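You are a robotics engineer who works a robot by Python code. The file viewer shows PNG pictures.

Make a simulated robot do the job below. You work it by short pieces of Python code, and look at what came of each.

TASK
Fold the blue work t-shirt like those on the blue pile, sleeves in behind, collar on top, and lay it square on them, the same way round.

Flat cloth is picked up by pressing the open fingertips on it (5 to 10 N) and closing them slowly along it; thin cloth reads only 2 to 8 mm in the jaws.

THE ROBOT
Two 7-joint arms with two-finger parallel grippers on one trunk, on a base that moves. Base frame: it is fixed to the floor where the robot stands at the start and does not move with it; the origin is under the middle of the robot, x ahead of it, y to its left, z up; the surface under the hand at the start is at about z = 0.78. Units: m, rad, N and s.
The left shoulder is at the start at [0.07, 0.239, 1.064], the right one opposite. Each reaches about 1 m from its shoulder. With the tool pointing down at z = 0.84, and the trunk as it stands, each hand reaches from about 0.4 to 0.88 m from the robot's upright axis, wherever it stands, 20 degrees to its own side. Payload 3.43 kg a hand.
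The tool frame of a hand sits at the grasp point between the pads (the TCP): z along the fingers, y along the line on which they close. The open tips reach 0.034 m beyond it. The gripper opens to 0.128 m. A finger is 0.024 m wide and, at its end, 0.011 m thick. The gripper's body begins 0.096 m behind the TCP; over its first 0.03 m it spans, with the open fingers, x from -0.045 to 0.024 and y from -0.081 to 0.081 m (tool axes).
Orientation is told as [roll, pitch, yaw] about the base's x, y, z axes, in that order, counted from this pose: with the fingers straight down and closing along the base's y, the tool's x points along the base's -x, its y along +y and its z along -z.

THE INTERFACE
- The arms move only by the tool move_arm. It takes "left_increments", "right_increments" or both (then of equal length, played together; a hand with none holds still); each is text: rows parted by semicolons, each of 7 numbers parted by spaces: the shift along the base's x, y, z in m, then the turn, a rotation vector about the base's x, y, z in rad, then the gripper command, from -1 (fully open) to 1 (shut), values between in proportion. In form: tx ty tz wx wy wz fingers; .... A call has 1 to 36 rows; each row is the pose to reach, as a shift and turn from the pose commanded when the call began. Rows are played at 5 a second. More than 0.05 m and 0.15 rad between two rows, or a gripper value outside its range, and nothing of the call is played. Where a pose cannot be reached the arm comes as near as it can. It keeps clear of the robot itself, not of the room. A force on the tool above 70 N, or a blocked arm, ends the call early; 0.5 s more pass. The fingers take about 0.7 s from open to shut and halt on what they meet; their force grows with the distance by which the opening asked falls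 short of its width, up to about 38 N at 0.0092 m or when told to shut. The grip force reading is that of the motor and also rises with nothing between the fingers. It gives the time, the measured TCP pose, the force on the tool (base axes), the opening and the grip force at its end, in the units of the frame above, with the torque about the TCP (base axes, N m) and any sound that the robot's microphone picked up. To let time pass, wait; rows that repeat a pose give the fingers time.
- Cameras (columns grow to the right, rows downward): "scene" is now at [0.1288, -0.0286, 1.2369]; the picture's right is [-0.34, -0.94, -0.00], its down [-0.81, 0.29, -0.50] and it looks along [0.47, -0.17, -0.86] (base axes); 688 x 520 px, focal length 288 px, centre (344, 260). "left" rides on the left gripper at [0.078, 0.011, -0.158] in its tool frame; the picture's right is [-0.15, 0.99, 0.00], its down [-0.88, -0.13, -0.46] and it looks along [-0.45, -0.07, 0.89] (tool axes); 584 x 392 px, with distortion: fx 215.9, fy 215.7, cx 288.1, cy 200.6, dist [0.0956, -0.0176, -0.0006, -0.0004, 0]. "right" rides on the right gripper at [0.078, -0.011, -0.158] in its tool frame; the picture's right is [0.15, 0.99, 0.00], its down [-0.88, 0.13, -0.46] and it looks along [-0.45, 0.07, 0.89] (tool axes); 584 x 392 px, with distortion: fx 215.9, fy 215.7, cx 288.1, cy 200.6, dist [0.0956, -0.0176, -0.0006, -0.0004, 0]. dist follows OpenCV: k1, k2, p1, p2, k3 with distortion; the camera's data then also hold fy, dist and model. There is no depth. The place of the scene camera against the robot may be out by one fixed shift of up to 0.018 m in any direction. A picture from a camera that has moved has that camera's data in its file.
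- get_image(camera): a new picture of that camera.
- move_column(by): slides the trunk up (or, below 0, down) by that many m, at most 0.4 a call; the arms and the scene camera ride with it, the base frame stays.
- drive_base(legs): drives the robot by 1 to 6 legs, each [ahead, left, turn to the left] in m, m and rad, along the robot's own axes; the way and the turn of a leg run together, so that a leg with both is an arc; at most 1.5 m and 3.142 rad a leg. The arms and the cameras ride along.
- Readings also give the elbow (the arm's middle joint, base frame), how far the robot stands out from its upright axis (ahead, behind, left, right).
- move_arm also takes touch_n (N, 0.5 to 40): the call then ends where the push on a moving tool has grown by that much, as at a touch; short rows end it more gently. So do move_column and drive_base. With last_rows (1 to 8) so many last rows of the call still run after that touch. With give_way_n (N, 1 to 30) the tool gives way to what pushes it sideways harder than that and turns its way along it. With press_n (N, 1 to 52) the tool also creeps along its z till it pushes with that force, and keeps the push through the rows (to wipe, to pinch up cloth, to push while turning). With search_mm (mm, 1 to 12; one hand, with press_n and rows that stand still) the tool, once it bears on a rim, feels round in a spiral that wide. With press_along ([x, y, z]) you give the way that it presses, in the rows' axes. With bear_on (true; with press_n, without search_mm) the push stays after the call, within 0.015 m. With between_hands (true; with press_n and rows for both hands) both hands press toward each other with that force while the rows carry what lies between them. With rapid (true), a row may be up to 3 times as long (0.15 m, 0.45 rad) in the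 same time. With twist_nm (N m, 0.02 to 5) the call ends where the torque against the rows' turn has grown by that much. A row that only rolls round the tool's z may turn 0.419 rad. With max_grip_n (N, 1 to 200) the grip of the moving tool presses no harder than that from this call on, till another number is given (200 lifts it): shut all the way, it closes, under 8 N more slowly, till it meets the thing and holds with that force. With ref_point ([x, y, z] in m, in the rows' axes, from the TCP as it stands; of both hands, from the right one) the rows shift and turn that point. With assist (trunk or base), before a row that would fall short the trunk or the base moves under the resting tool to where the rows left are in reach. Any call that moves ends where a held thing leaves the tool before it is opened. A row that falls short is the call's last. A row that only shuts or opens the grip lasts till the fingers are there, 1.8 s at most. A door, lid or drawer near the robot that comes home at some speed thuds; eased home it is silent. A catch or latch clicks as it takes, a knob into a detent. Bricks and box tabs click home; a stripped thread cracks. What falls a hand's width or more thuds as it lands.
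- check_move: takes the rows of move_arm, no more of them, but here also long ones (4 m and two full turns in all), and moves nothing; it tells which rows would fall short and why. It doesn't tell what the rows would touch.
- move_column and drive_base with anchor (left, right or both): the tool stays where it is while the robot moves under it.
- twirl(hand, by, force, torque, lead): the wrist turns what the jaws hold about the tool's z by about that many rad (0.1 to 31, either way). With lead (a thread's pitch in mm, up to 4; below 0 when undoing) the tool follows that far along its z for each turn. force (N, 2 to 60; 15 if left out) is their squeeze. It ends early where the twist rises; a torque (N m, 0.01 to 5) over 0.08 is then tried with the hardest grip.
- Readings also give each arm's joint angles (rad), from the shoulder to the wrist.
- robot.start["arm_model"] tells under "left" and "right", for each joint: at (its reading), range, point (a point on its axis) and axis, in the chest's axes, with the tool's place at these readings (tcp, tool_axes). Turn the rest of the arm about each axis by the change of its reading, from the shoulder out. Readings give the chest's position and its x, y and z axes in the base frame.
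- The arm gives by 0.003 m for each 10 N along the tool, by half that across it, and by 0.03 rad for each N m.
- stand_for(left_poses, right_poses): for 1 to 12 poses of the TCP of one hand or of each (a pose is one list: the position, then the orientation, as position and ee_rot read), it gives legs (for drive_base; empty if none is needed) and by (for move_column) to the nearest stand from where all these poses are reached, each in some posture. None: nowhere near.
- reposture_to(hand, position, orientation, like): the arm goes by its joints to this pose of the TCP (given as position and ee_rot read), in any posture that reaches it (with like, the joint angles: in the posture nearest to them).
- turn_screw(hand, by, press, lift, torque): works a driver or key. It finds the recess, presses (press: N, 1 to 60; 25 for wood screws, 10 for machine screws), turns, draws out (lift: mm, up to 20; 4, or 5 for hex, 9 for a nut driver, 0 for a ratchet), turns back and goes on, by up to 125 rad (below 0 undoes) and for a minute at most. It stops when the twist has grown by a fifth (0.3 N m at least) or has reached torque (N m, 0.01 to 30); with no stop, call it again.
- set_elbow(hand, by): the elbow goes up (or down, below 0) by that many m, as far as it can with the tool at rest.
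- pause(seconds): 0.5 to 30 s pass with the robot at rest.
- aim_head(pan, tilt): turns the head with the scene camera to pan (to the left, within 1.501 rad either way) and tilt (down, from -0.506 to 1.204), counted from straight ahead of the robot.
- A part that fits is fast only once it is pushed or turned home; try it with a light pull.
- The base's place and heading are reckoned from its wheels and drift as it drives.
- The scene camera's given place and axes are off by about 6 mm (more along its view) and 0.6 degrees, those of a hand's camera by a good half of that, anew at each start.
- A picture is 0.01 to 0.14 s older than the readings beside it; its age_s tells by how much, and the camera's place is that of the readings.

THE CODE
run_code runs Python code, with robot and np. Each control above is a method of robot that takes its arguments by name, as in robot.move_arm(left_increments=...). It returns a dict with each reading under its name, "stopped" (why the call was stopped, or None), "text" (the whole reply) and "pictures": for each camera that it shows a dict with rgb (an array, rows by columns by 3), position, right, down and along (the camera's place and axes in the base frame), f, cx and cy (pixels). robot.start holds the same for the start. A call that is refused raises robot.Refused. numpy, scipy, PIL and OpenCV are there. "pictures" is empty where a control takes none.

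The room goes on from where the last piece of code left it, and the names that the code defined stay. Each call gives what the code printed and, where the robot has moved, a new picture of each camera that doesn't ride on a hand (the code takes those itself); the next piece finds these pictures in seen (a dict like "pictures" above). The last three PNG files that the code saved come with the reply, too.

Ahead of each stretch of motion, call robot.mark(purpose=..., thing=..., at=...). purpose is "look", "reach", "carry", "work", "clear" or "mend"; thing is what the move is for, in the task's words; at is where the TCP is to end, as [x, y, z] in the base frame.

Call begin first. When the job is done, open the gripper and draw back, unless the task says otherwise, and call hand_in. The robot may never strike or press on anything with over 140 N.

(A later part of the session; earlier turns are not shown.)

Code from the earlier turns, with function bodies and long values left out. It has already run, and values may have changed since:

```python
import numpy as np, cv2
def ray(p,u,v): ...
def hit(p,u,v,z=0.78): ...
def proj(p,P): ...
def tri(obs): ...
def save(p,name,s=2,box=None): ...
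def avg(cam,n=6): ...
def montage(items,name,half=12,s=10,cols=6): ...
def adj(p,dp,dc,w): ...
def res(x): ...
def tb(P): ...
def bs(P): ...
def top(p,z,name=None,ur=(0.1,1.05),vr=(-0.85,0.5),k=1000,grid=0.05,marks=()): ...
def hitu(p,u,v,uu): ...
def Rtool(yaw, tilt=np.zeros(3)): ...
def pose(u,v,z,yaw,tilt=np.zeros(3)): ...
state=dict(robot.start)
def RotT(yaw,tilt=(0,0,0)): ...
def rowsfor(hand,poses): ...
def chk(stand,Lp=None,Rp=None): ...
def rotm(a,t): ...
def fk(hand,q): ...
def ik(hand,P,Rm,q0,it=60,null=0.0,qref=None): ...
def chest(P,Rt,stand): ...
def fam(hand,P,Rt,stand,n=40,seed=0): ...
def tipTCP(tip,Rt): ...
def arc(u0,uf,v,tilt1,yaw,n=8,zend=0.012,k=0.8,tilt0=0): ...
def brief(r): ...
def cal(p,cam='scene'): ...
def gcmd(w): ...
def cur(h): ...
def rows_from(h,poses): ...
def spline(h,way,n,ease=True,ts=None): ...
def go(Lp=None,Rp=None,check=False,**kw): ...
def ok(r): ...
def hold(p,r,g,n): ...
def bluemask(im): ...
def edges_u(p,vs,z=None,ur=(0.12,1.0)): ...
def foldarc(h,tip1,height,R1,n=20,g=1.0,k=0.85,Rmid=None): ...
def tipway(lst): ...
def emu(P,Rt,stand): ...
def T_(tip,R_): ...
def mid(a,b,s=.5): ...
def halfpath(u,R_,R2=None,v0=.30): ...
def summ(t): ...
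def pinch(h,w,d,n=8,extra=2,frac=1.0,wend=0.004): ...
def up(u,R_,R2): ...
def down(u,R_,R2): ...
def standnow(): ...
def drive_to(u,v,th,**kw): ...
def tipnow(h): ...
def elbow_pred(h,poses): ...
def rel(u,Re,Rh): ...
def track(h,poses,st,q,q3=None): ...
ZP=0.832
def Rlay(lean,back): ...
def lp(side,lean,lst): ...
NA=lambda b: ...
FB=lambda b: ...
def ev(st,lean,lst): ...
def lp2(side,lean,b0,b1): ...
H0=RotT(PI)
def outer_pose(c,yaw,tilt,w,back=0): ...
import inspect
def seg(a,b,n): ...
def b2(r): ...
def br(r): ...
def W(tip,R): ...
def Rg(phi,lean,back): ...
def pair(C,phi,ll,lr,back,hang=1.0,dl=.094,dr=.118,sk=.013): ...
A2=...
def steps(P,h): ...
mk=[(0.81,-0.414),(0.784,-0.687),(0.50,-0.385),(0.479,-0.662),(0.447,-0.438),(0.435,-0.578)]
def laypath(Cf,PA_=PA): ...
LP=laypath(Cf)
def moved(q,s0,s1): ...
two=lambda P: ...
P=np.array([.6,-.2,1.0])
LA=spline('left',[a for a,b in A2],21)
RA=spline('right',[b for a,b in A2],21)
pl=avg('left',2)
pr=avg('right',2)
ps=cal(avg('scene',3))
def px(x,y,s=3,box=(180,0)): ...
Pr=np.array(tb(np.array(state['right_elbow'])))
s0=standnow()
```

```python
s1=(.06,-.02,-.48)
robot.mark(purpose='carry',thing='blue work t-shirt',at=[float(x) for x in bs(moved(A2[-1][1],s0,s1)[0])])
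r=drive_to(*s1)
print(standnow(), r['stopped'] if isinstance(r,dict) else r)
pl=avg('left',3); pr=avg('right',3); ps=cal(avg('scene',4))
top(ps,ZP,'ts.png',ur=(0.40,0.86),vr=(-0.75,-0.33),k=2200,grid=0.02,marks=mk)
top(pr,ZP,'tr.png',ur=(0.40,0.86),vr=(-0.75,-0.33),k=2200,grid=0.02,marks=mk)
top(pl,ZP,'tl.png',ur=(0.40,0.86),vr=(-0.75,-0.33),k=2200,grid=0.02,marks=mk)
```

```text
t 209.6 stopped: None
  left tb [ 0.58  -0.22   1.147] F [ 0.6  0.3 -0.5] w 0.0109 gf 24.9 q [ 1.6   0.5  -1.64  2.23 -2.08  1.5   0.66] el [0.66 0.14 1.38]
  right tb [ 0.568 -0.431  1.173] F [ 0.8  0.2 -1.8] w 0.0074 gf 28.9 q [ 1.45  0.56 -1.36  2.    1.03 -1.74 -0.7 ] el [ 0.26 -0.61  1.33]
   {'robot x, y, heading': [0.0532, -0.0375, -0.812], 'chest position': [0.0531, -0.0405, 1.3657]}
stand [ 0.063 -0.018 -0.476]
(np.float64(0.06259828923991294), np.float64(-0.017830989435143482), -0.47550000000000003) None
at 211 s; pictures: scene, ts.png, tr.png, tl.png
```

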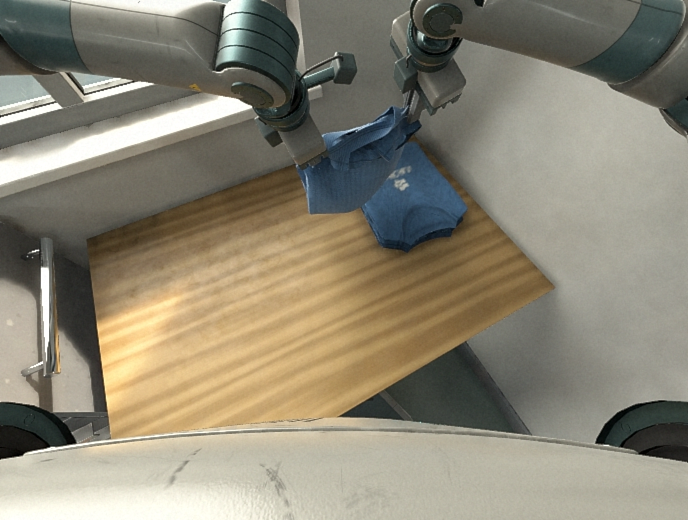

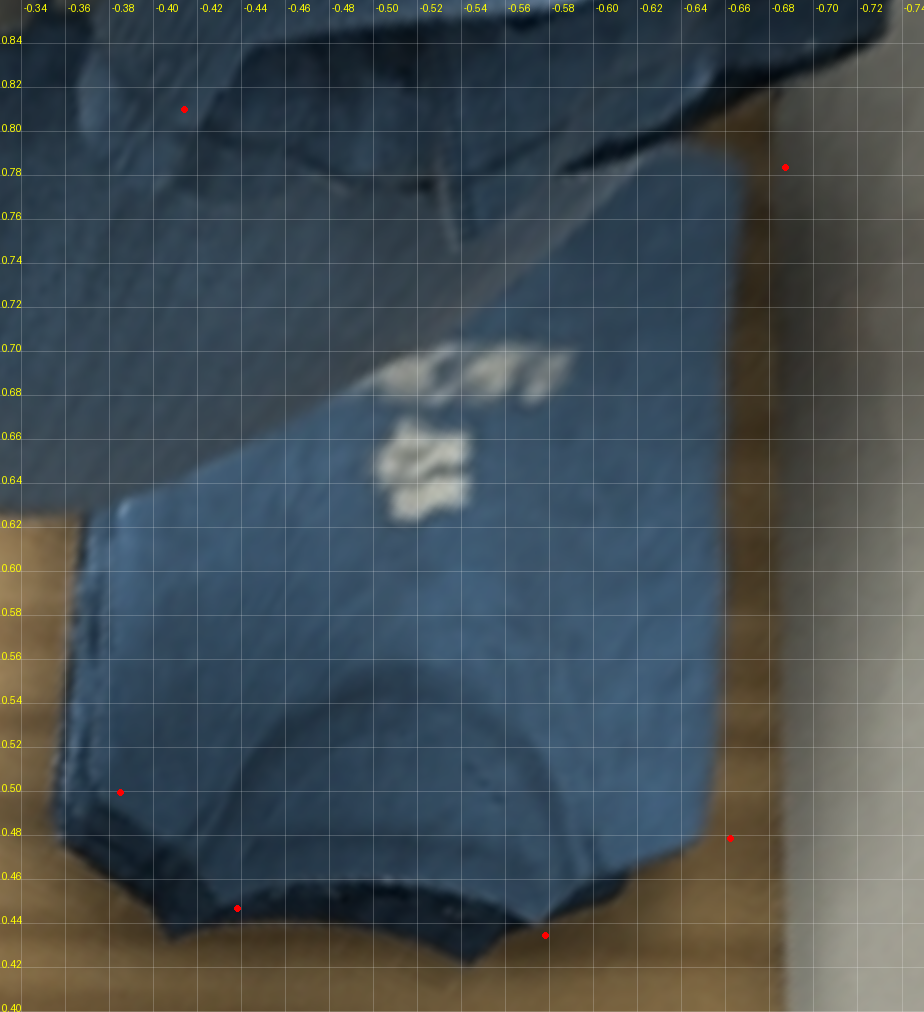

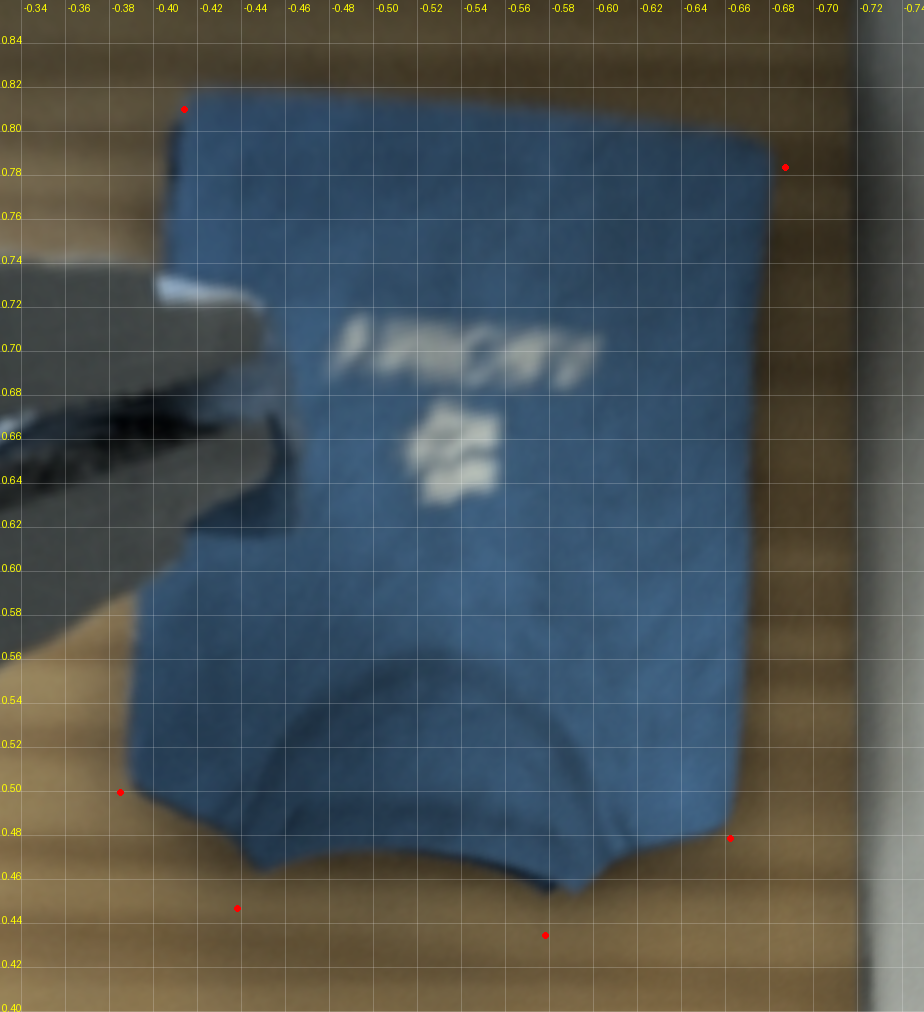

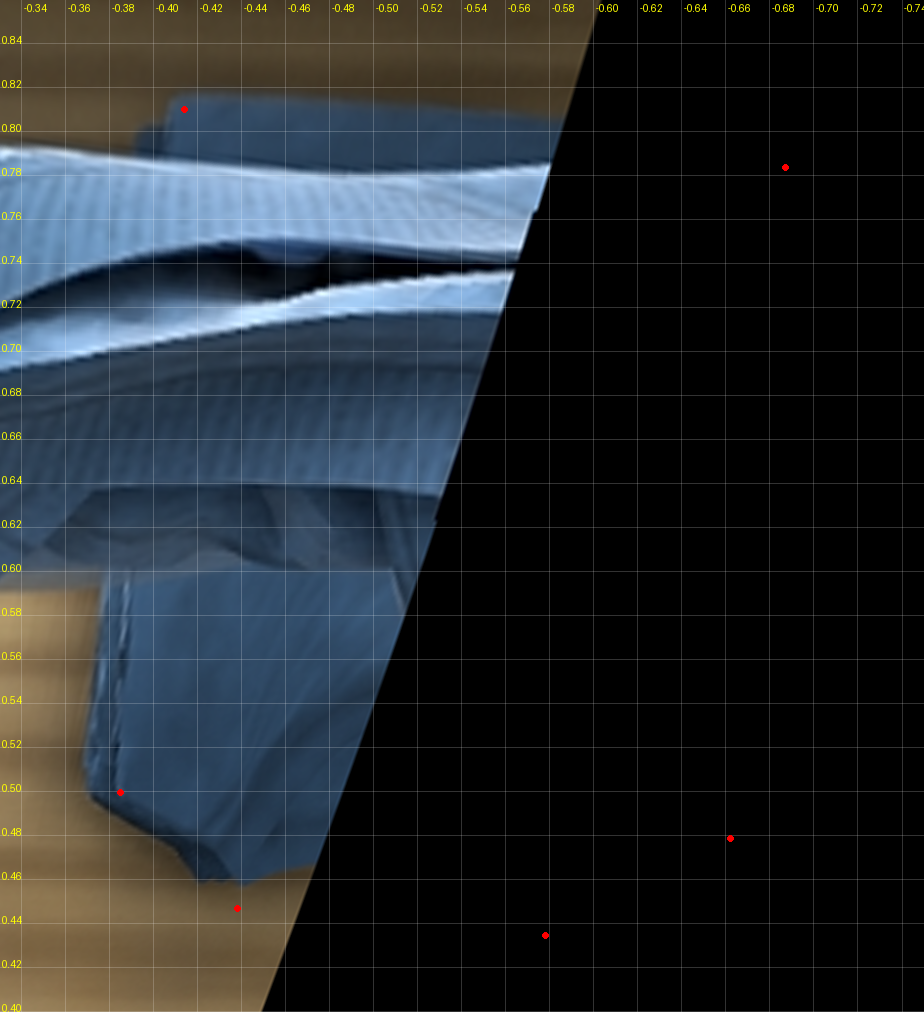

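```python
mk=[(0.818,-0.411),(0.794,-0.680),(0.499,-0.386),(0.483,-0.659),(0.461,-0.444),(0.451,-0.589)]
PA2=-.08; e2=np.array([np.cos(PA2),np.sin(PA2),0]); n2=np.array([-e2[1],e2[0],0]); Z=np.array([0,0,1.])
Cf=np.array([.561,-.5275,ZP+.012])
def laypath(LL):
    wp=[(.17,.29,.06,.25,.3,.58,1),(.275,.275,0,LL,.3,.75,1),(.255,.238,0,LL,.3,.7,1),(.207,.203,0,LL,.3,.55,.9),(.152,.162,0,LL,.29,.38,.75),(.095,.108,0,LL,.26,.2,.55),(.045,.06,0,LL,.22,.03,.3),(.014,.032,0,LL,.2,-.1,.12)]
    return [pair(Cf+e2*s+Z*z+n2*n,PA2,ll,lr,b,hg,dl=.096,dr=.120) for s,z,n,ll,lr,b,hg in wp]
for LL in (0,.1,.2):
    LP=laypath(LL)
    fin=pair(Cf+Z*.01,PA2,LL,.2,-.2,0,dl=.096,dr=.12); br_=pair(Cf+Z*.01-e2*.07,PA2,LL,.2,-.2,0,dl=.096,dr=.12)
    L=[a for a,b in LP]+[fin[0],br_[0]]; R=[b for a,b in LP]+[fin[1],br_[1]]
    print(LL,chk((*standnow(),.3),two(L),two(R))['text'][:600])
    ER=elbow_pred('right',R); EL=elbow_pred('left',L)
    print(np.array(ER[0])[:,1].round(3),np.round(ER[1],2),np.round(EL[1],2))
for q in R:
    cam=q[0]+q[1].apply(np.array([-.10,0,.158]))
    print(q[0],cam.round(3))
```

```text
0 every row is in reach
[-0.61  -0.566 -0.572 -0.585 -0.594 -0.596 -0.592 -0.581 -0.56  -0.608] [ 1.07  0.62 -1.36  1.24  1.07 -1.6  -1.32] [ 1.19 -0.18 -1.64  0.83 -1.65  1.35 -0.16]
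0.1 every row is in reach
[-0.61  -0.566 -0.572 -0.585 -0.594 -0.596 -0.592 -0.581 -0.56  -0.608] [ 1.07  0.62 -1.36  1.24  1.07 -1.6  -1.32] [ 1.18 -0.1  -1.64  0.98 -1.66  1.26 -0.12]
0.2 every row is in reach
[-0.61  -0.566 -0.572 -0.585 -0.594 -0.596 -0.592 -0.581 -0.56  -0.608] [ 1.07  0.62 -1.36  1.24  1.07 -1.6  -1.32] [ 1.17 -0.02 -1.64  1.09 -1.68  1.16 -0.1 ]
[ 0.708 -0.591  1.174] [ 0.617 -0.64   1.33 ]
[ 0.803 -0.66   1.156] [ 0.691 -0.712  1.296]
[ 0.784 -0.658  1.12 ] [ 0.678 -0.71   1.265]
[ 0.739 -0.654  1.088] [ 0.652 -0.702  1.246]
[ 0.686 -0.649  1.048] [ 0.623 -0.698  1.217]
[ 0.632 -0.645  0.994] [ 0.596 -0.699  1.169]
[ 0.584 -0.642  0.943] [ 0.575 -0.705  1.119]
[ 0.557 -0.641  0.912] [ 0.567 -0.709  1.086]
[ 0.546 -0.64   0.887] [ 0.572 -0.71   1.058]
[ 0.476 -0.634  0.887] [ 0.502 -0.704  1.058]
at 211 s; pictures: scene
```

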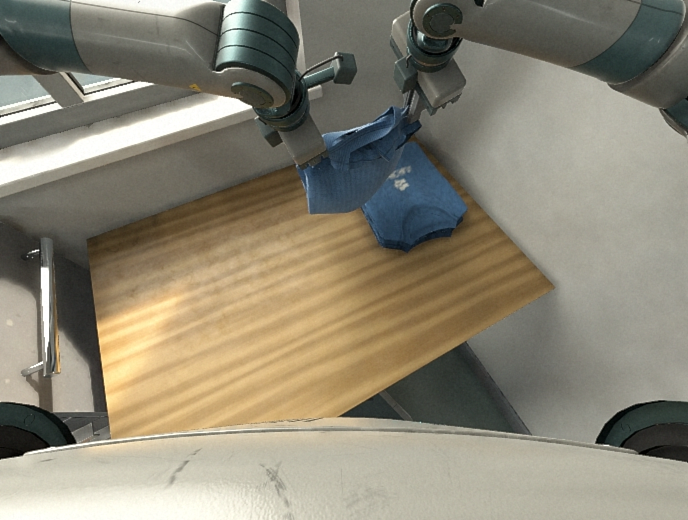

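```python
LP=laypath(.15)
LA=spline('left',[a for a,b in LP[:2]],14); RA=spline('right',[b for a,b in LP[:2]],14)
print(steps(LA,'left'),steps(RA,'right'), min(q[0][1] for q in RA))
assert 'every row is in reach' in go(LA,RA,check=True)['text']
robot.mark(purpose='carry',thing='blue work t-shirt',at=[float(x) for x in bs(LP[-1][1][0])])
r=go(LA,RA)
print(tipnow('left'),tipnow('right'))
pl=avg('left',2); pr=avg('right',2); ps=cal(avg('scene',3))
save(pl,'l.png',2); save(pr,'r.png',2); save(ps,'s.png',5,box=(280,60,500,270))
```

```text
[0.03  0.046] [0.03  0.039] -0.6599123975979202
check: every row is in reach
t 215.8 stopped: None
  left tb [ 0.82  -0.448  1.13 ] F [ 1.1  0.1 -0.2] w 0.0109 gf 24.5 q [ 1.56 -0.05 -1.76  0.94 -2.24  1.2   0.07] el [ 0.59 -0.08  1.36]
  right tb [ 0.804 -0.66   1.155] F [ 1.  -0.3 -2.4] w 0.0074 gf 28.3 q [ 1.4   0.41 -1.28  0.95  0.94 -0.93 -1.47] el [ 0.3  -0.57  1.31]
   {"left joints allow a turn about the tool's z of": [3.142, -3.142], "right joints allow a turn about the tool's z of": [5.585, -1.571], 'robot x, y, heading': [0.0532, -0.0374, -0.81], 'chest position': [0.0538, -0.0427, 1.3654]}
[ 0.843 -0.454  1.105] [ 0.826 -0.669  1.132]
at 217 s; pictures: scene, l.png, r.png, s.png
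```

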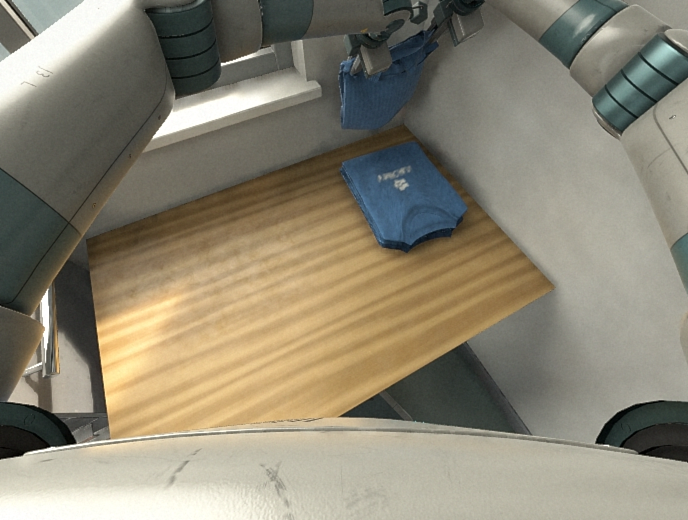

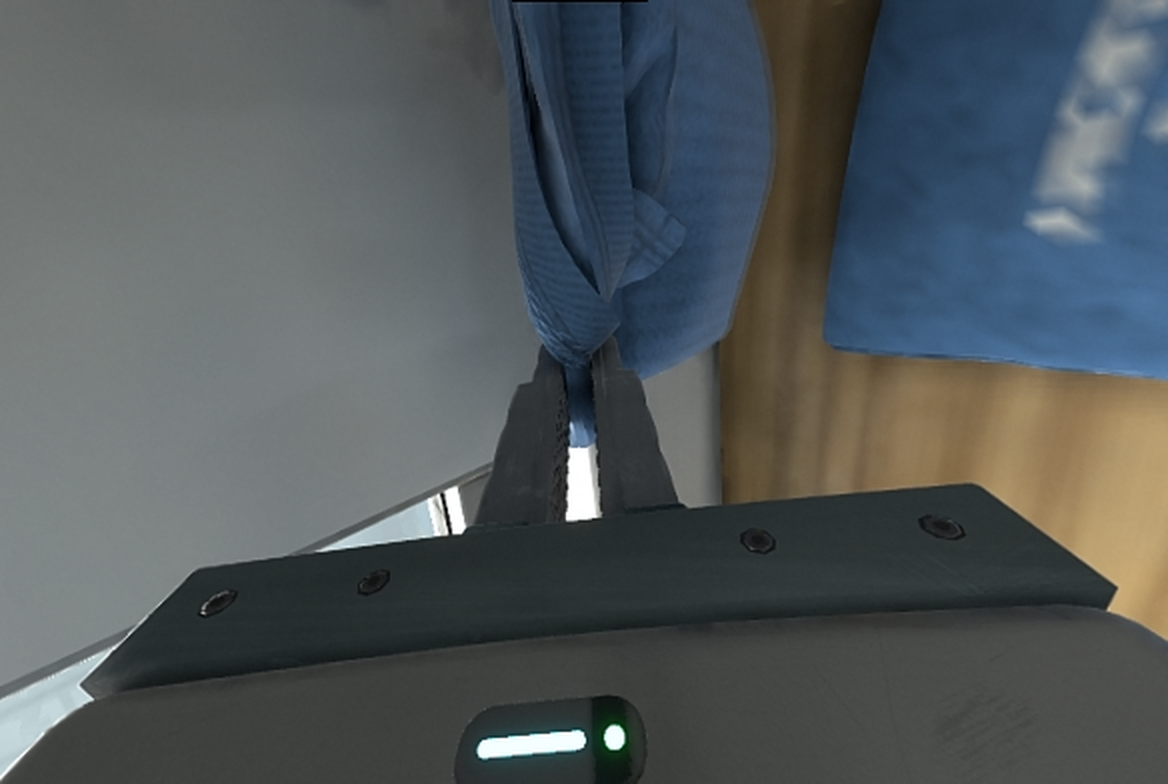

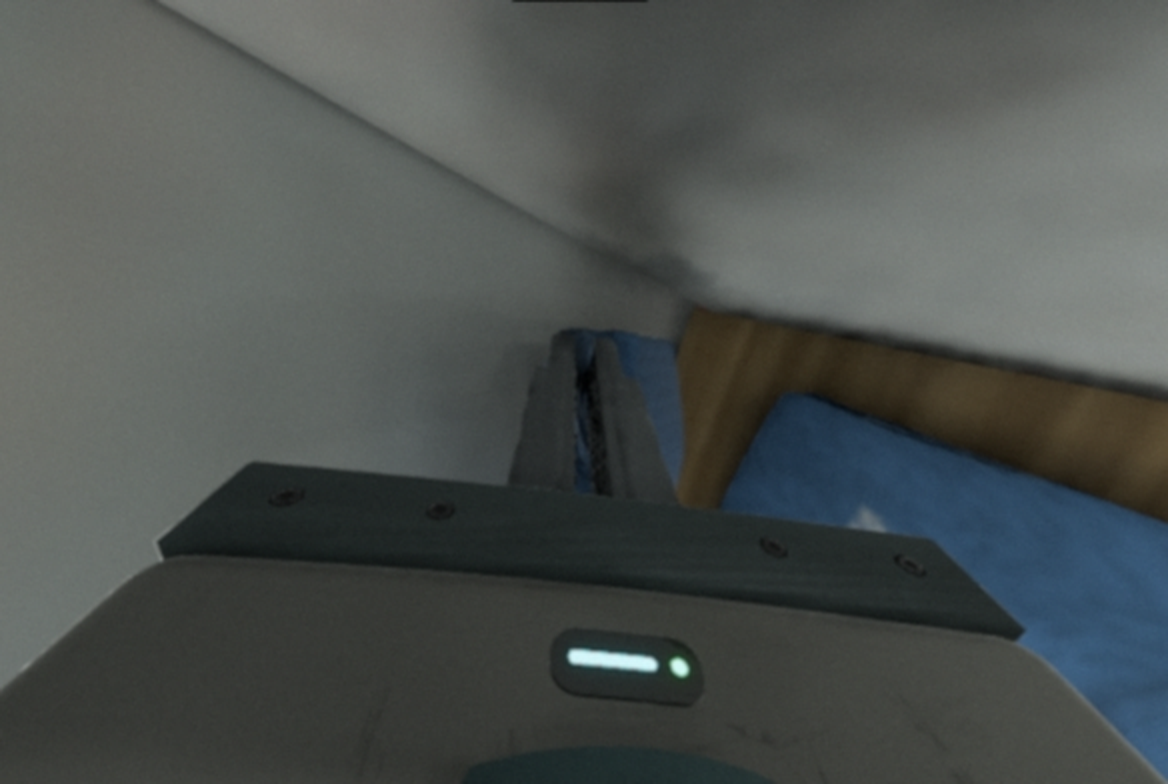

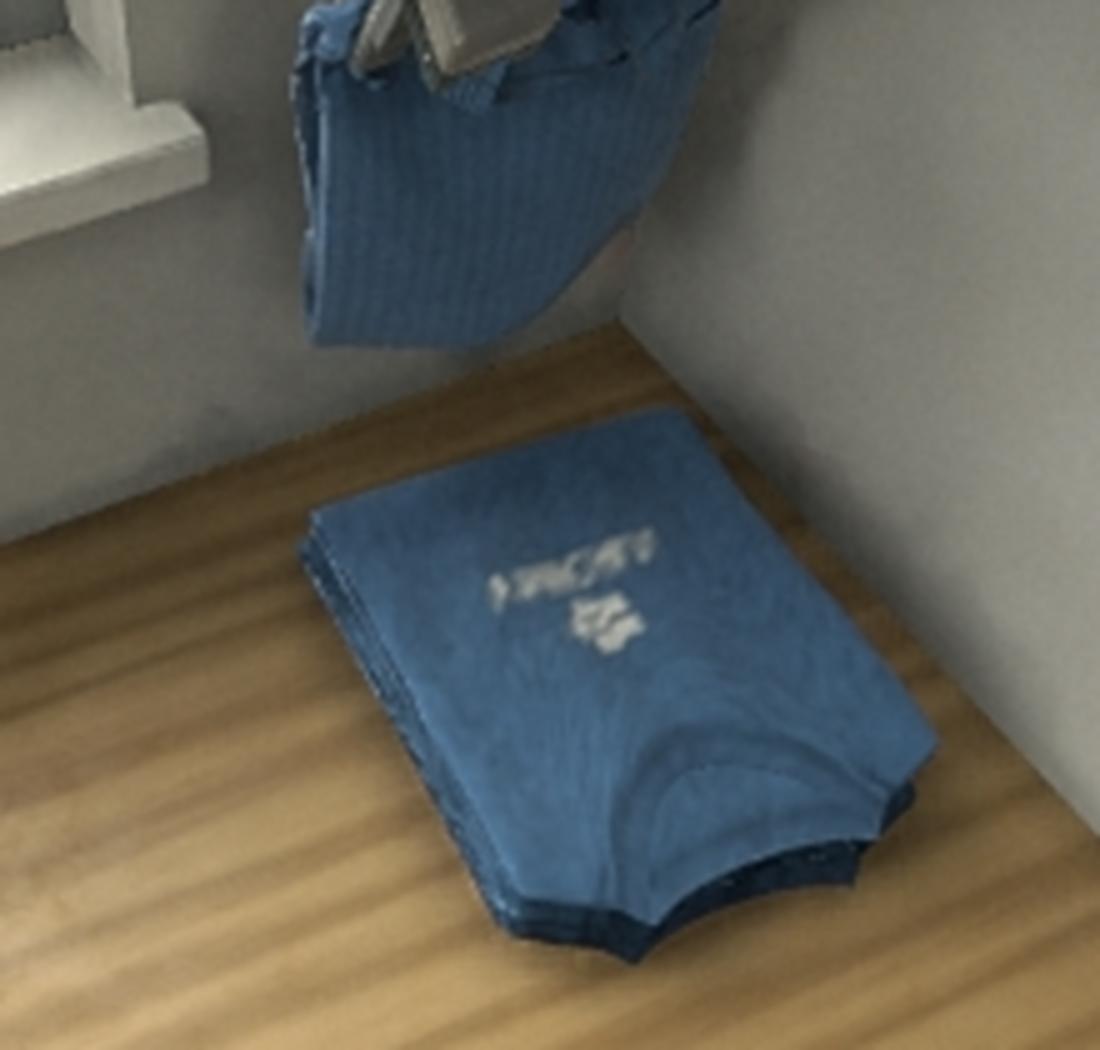

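```python
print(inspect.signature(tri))
S=lambda x,y:(280+x/5,60+y/5)
def tri2(*obs):
    A=np.zeros((3,3)); b=np.zeros(3); rays=[]
    for p,(x,y) in obs:
        o=np.array(p['position']); d=hit(p,x,y,.5)-o; d/=np.linalg.norm(d); M=np.eye(3)-np.outer(d,d); A+=M; b+=M@o; rays.append((M,o))
    X=np.linalg.solve(A,b); return np.round(tb(X),4),[round(float(np.linalg.norm(M@(X-o))),4) for M,o in rays]
print('left corner',tri2((ps,S(316,345)),(pl,(364,168))))
print('right corner',tri2((ps,S(642,205)),(pr,(338.5,172.5))))
print('pile FL',tri2((ps,S(314,513)),(pl,(413,172))))
print('pile FR',tri2((ps,S(680,408)),(pr,(393,197))))
for z in (.87,.885):
    print(z,[tb(hit(pl,x/2,y/2,z)).round(3)[:2] for x,y in [(728,336),(755,240),(775,150),(770,70),(752,0)]])
    print(z,[tb(hit(pr,x/2,y/2,z)).round(3)[:2] for x,y in [(677,345),(683,420),(682,480)]])
    print(z,[tb(hit(ps,*S(x,y),z)).round(3)[:2] for x,y in [(316,345),(400,346),(480,345),(540,312),(590,255),(642,205)]])
```

```text
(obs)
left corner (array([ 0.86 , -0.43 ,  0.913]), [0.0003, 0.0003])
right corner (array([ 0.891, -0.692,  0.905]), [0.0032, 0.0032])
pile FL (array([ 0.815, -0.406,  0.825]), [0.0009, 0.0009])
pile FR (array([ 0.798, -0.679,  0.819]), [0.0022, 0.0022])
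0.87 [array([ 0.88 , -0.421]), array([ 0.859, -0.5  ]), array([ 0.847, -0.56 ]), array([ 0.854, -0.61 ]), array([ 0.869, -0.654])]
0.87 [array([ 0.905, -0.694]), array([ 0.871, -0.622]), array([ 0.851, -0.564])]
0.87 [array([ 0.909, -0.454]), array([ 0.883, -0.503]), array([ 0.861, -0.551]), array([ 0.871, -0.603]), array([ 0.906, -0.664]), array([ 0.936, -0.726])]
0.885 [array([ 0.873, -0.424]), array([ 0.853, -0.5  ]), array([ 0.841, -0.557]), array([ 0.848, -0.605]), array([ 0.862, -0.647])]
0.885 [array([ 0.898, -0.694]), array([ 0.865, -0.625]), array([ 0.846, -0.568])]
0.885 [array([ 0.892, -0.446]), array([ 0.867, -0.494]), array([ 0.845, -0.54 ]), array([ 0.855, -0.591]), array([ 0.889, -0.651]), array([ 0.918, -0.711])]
at 217 s; pictures: none, as the robot has not moved
```

```python
def lay(wp,Cf=Cf): return [pair(Cf+e2*s+Z*z+n2*n,PA2,ll,lr,b,hg,dl=.096,dr=.120) for s,z,n,ll,lr,b,hg in wp]
LP=lay([(.262,.232,.006,.15,.3,.7,1),(.24,.204,.007,.15,.3,.64,.97),(.195,.187,.006,.15,.3,.52,.88),(.145,.153,.004,.15,.29,.38,.73),(.09,.105,.002,.15,.26,.2,.53)])
LA=spline('left',[a for a,b in LP],16); RA=spline('right',[b for a,b in LP],16)
print(steps(LA,'left'),steps(RA,'right'))
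assert 'every row is in reach' in go(LA,RA,check=True)['text']
r=go(LA,RA)
print(tipnow('left'),tipnow('right'))
pl=avg('left',3); pr=avg('right',3); ps=cal(avg('scene',3))
save(pl,'l.png',2); save(pr,'r.png',2); save(ps,'s.png',5,box=(300,90,500,270))
```

```text
[0.019 0.053] [0.021 0.052]
check: every row is in reach
t 225.1 stopped: None
  left tb [ 0.661 -0.432  0.972] F [ 1.  -0.3  0. ] w 0.0101 gf 38.4 q [ 1.35 -0.01 -1.65  1.08 -1.94  1.24  0.  ] el [ 0.58 -0.06  1.27]
  right tb [ 0.626 -0.642  0.991] F [ 0.8  0.4 -1.8] w 0.0074 gf 27.8 q [ 1.27  0.56 -1.42  1.23  1.03 -1.36 -1.28] el [ 0.25 -0.61  1.26]
   {"left joints allow a turn about the tool's z of": [2.967, -3.491], "right joints allow a turn about the tool's z of": [5.411, -1.745], 'robot x, y, heading': [0.0532, -0.0374, -0.81], 'chest position': [0.0532, -0.0425, 1.3652]}
[ 0.667 -0.438  0.939] [ 0.632 -0.651  0.959]
at 227 s; pictures: scene, l.png, r.png, s.png
```

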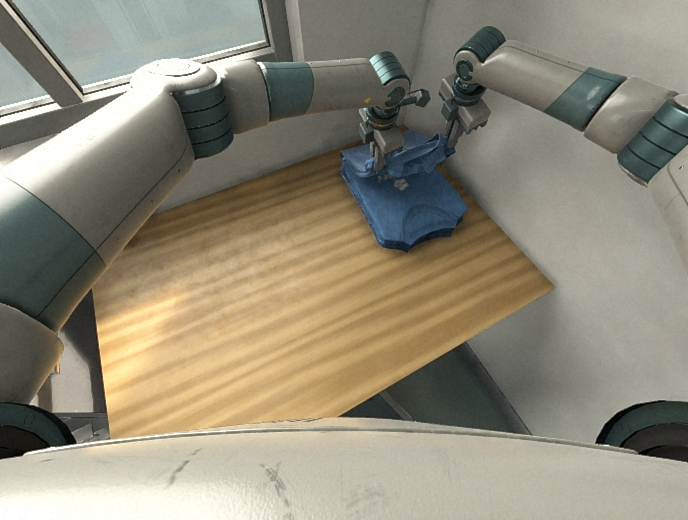

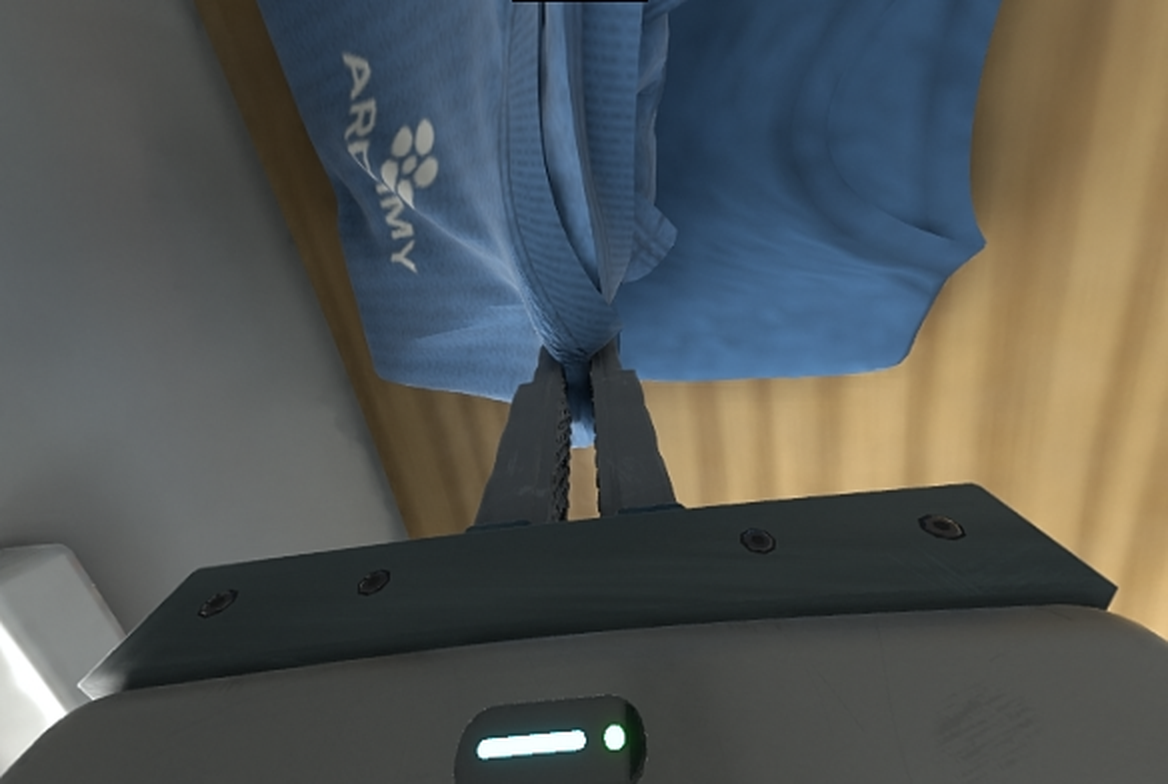

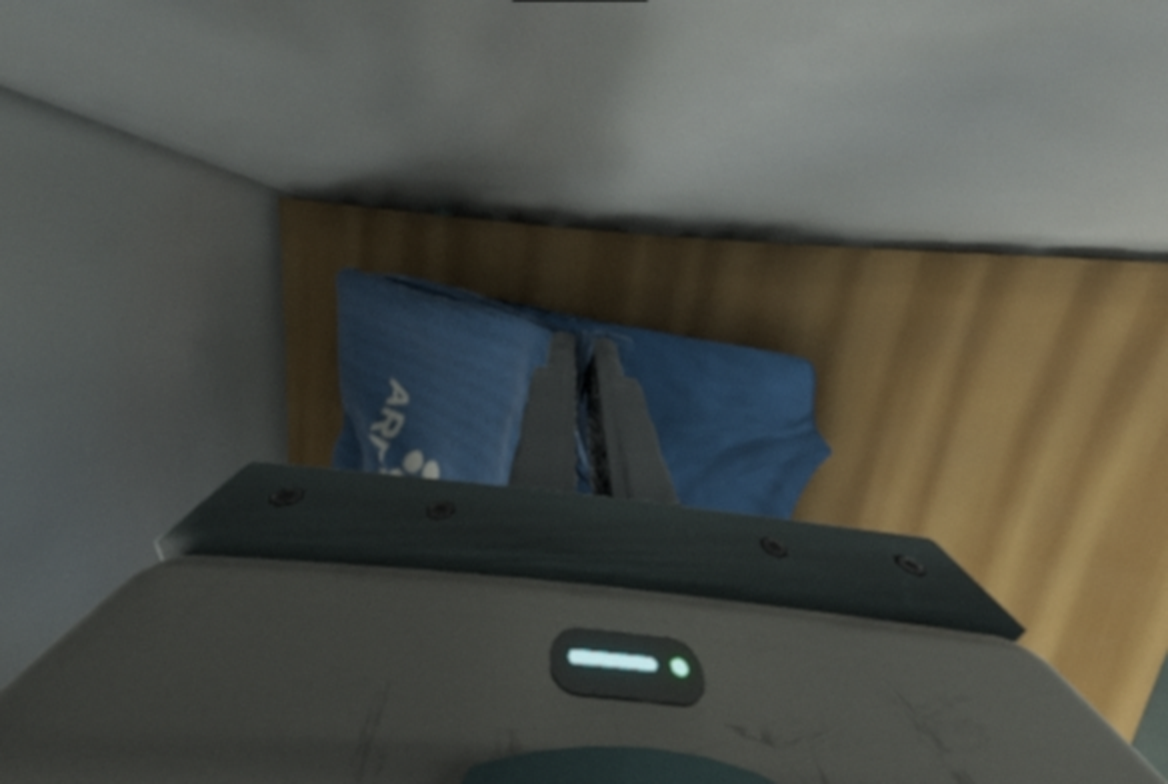

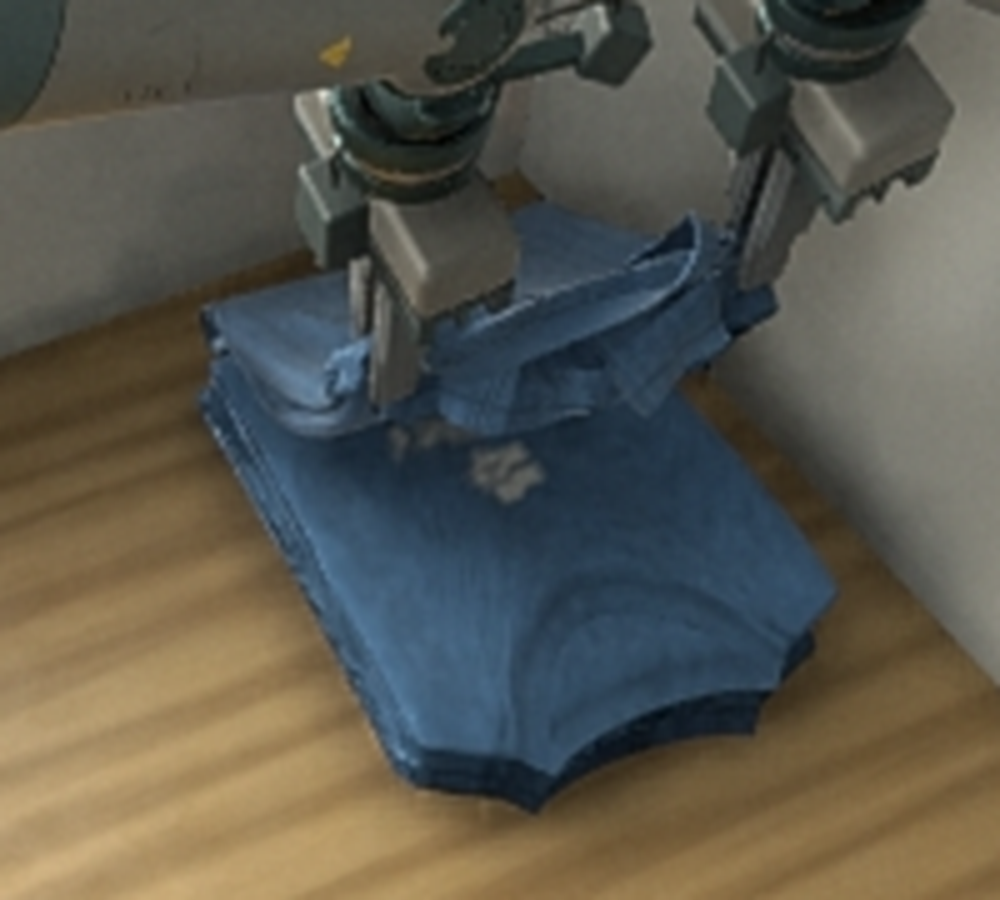

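```python
top(pl,ZP+.015,'tl.png',ur=(0.42,0.90),vr=(-0.75,-0.33),k=2100,grid=0.02,marks=mk)
top(pr,ZP+.015,'tr.png',ur=(0.42,0.90),vr=(-0.75,-0.33),k=2100,grid=0.02,marks=mk)
S=lambda x,y:(300+x/5,90+y/5)
print('left corner',tri2((ps,S(205,310)),(pl,(189.5,188))))
print('right corner',tri2((ps,S(545,203)),(pr,(170,135))))
print('pile LS',tri2((ps,S(408,748)),(pl,(451,181))))
print('pile RS',tri2((ps,S(835,590)),(pr,(405.5,182))))
save(pl,'l2.png',5,box=(110,0,310,220))
```

```text
left corner (array([ 0.867, -0.423,  0.824]), [0.0024, 0.0024])
right corner (array([ 0.852, -0.686,  0.822]), [0.0001, 0.0001])
pile LS (array([ 0.498, -0.376,  0.826]), [0.0084, 0.0084])
pile RS (array([ 0.483, -0.657,  0.823]), [0.0029, 0.0029])
at 227 s; pictures: tl.png, tr.png, l2.png
```

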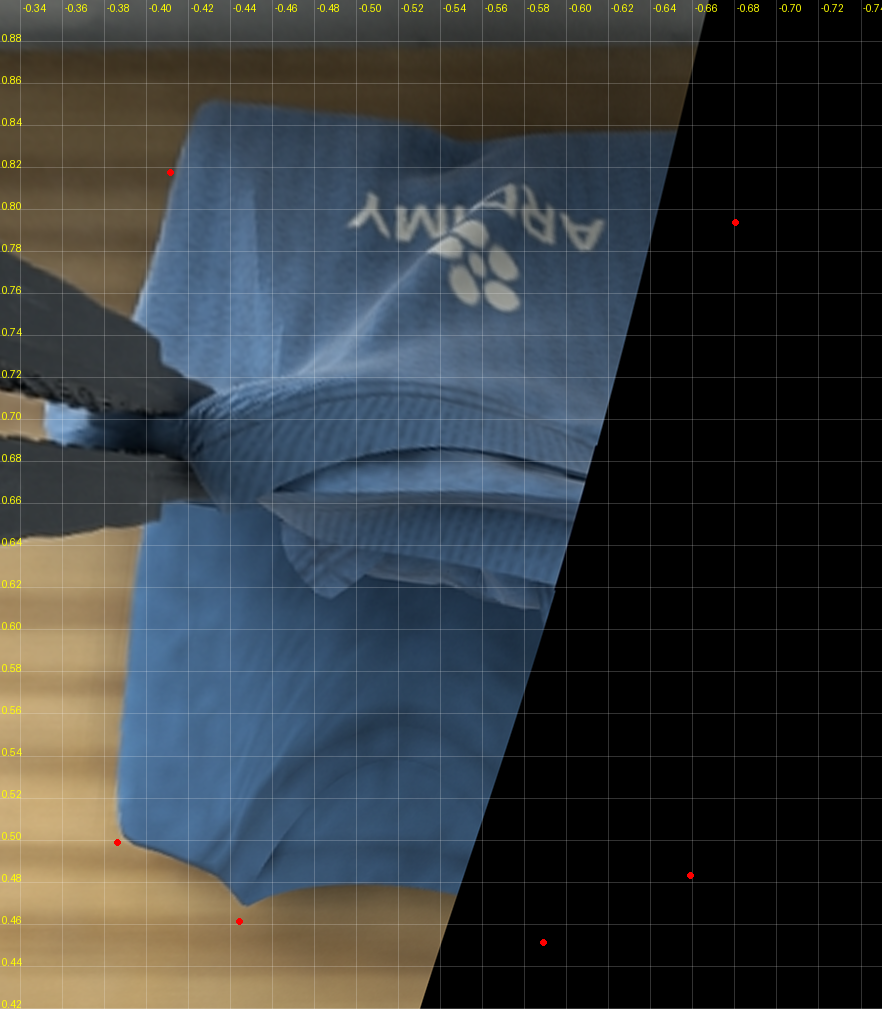

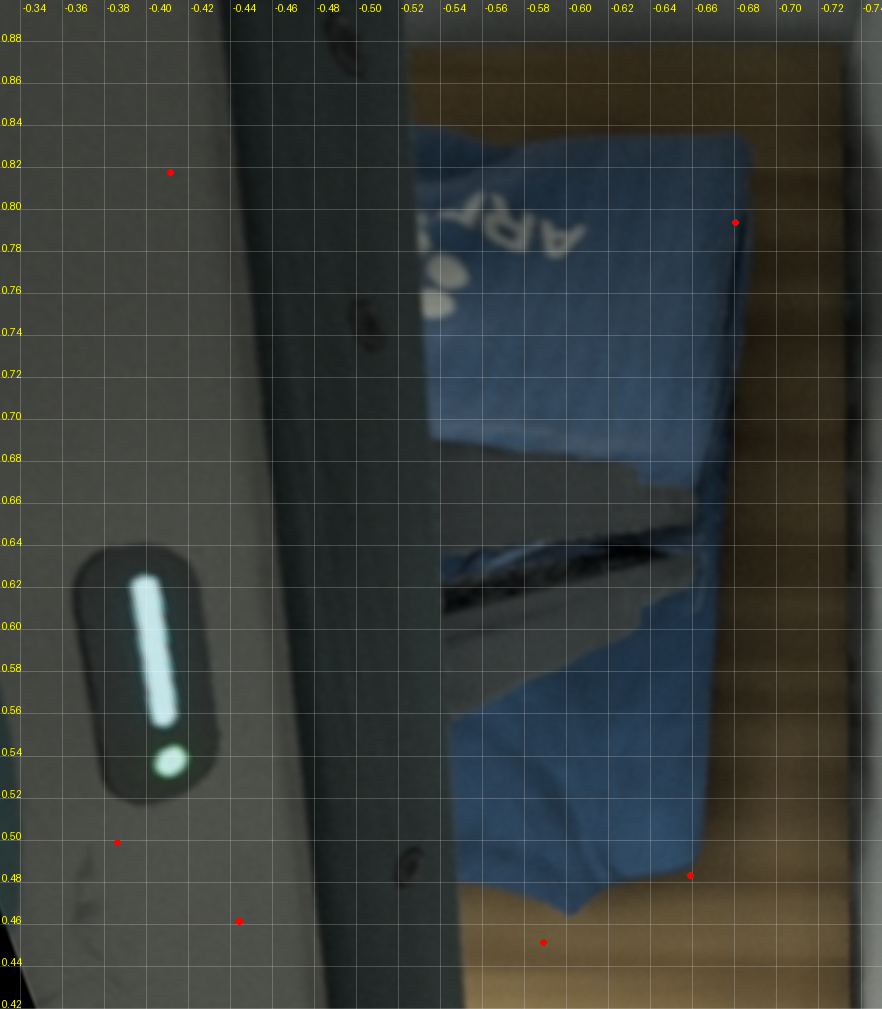

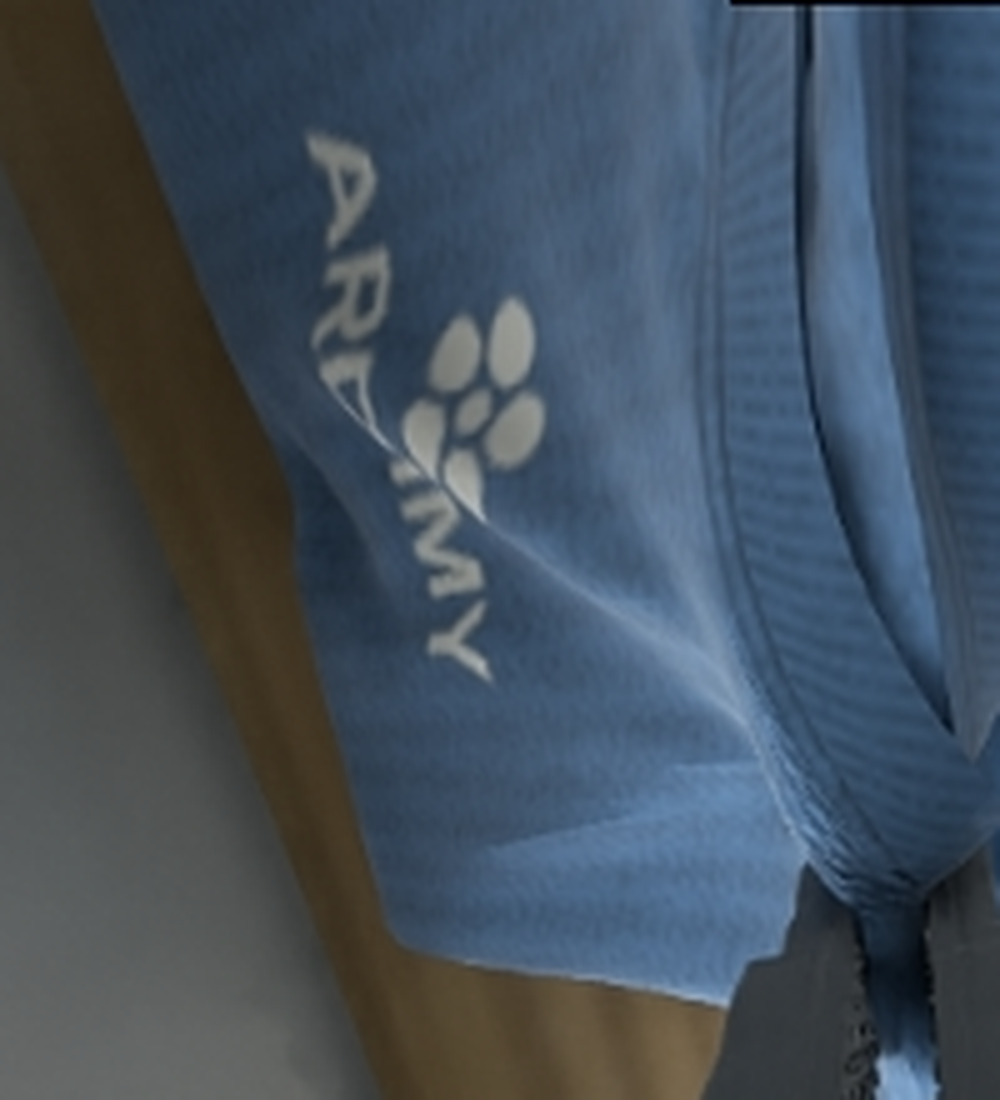

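```python
LP=lay([(.045,.072,.002,.15,.23,.05,.33),(.010,.036,.002,.13,.2,-.1,.12)])
LA=spline('left',[a for a,b in LP],9); RA=spline('right',[b for a,b in LP],9)
print(steps(LA,'left'),steps(RA,'right'))
r=go(LA,RA)
print(tipnow('left'),tipnow('right'))
pl=avg('left',3); pr=avg('right',3); ps=cal(avg('scene',3))
top(pl,ZP+.015,'tl.png',ur=(0.42,0.90),vr=(-0.75,-0.33),k=2100,grid=0.02,marks=mk)
top(pr,ZP+.015,'tr.png',ur=(0.42,0.90),vr=(-0.75,-0.33),k=2100,grid=0.02,marks=mk)
save(ps,'s.png',5,box=(300,90,500,270))
```

```text
[0.013 0.043] [0.015 0.044]
t 233.8 stopped: None
  left tb [ 0.595 -0.428  0.912] F [ 1.1 -0.5 -0.2] w 0.0097 gf 38.5 q [ 1.23 -0.06 -1.58  0.93 -1.74  1.27 -0.19] el [ 0.56 -0.07  1.22]
  right tb [ 0.553 -0.639  0.916] F [ 1.2  1.3 -0.2] w 0.007 gf 26.9 q [ 1.2   0.53 -1.45  1.11  1.13 -1.5  -1.35] el [ 0.25 -0.6   1.23]
   {"left joints allow a turn about the tool's z of": [2.793, -3.316], "right joints allow a turn about the tool's z of": [5.411, -1.571], 'robot x, y, heading': [0.0532, -0.0374, -0.812], 'chest position': [0.0529, -0.0424, 1.3652]}
[ 0.592 -0.432  0.878] [ 0.549 -0.646  0.883]
at 236 s; pictures: scene, tl.png, tr.png, s.png
```

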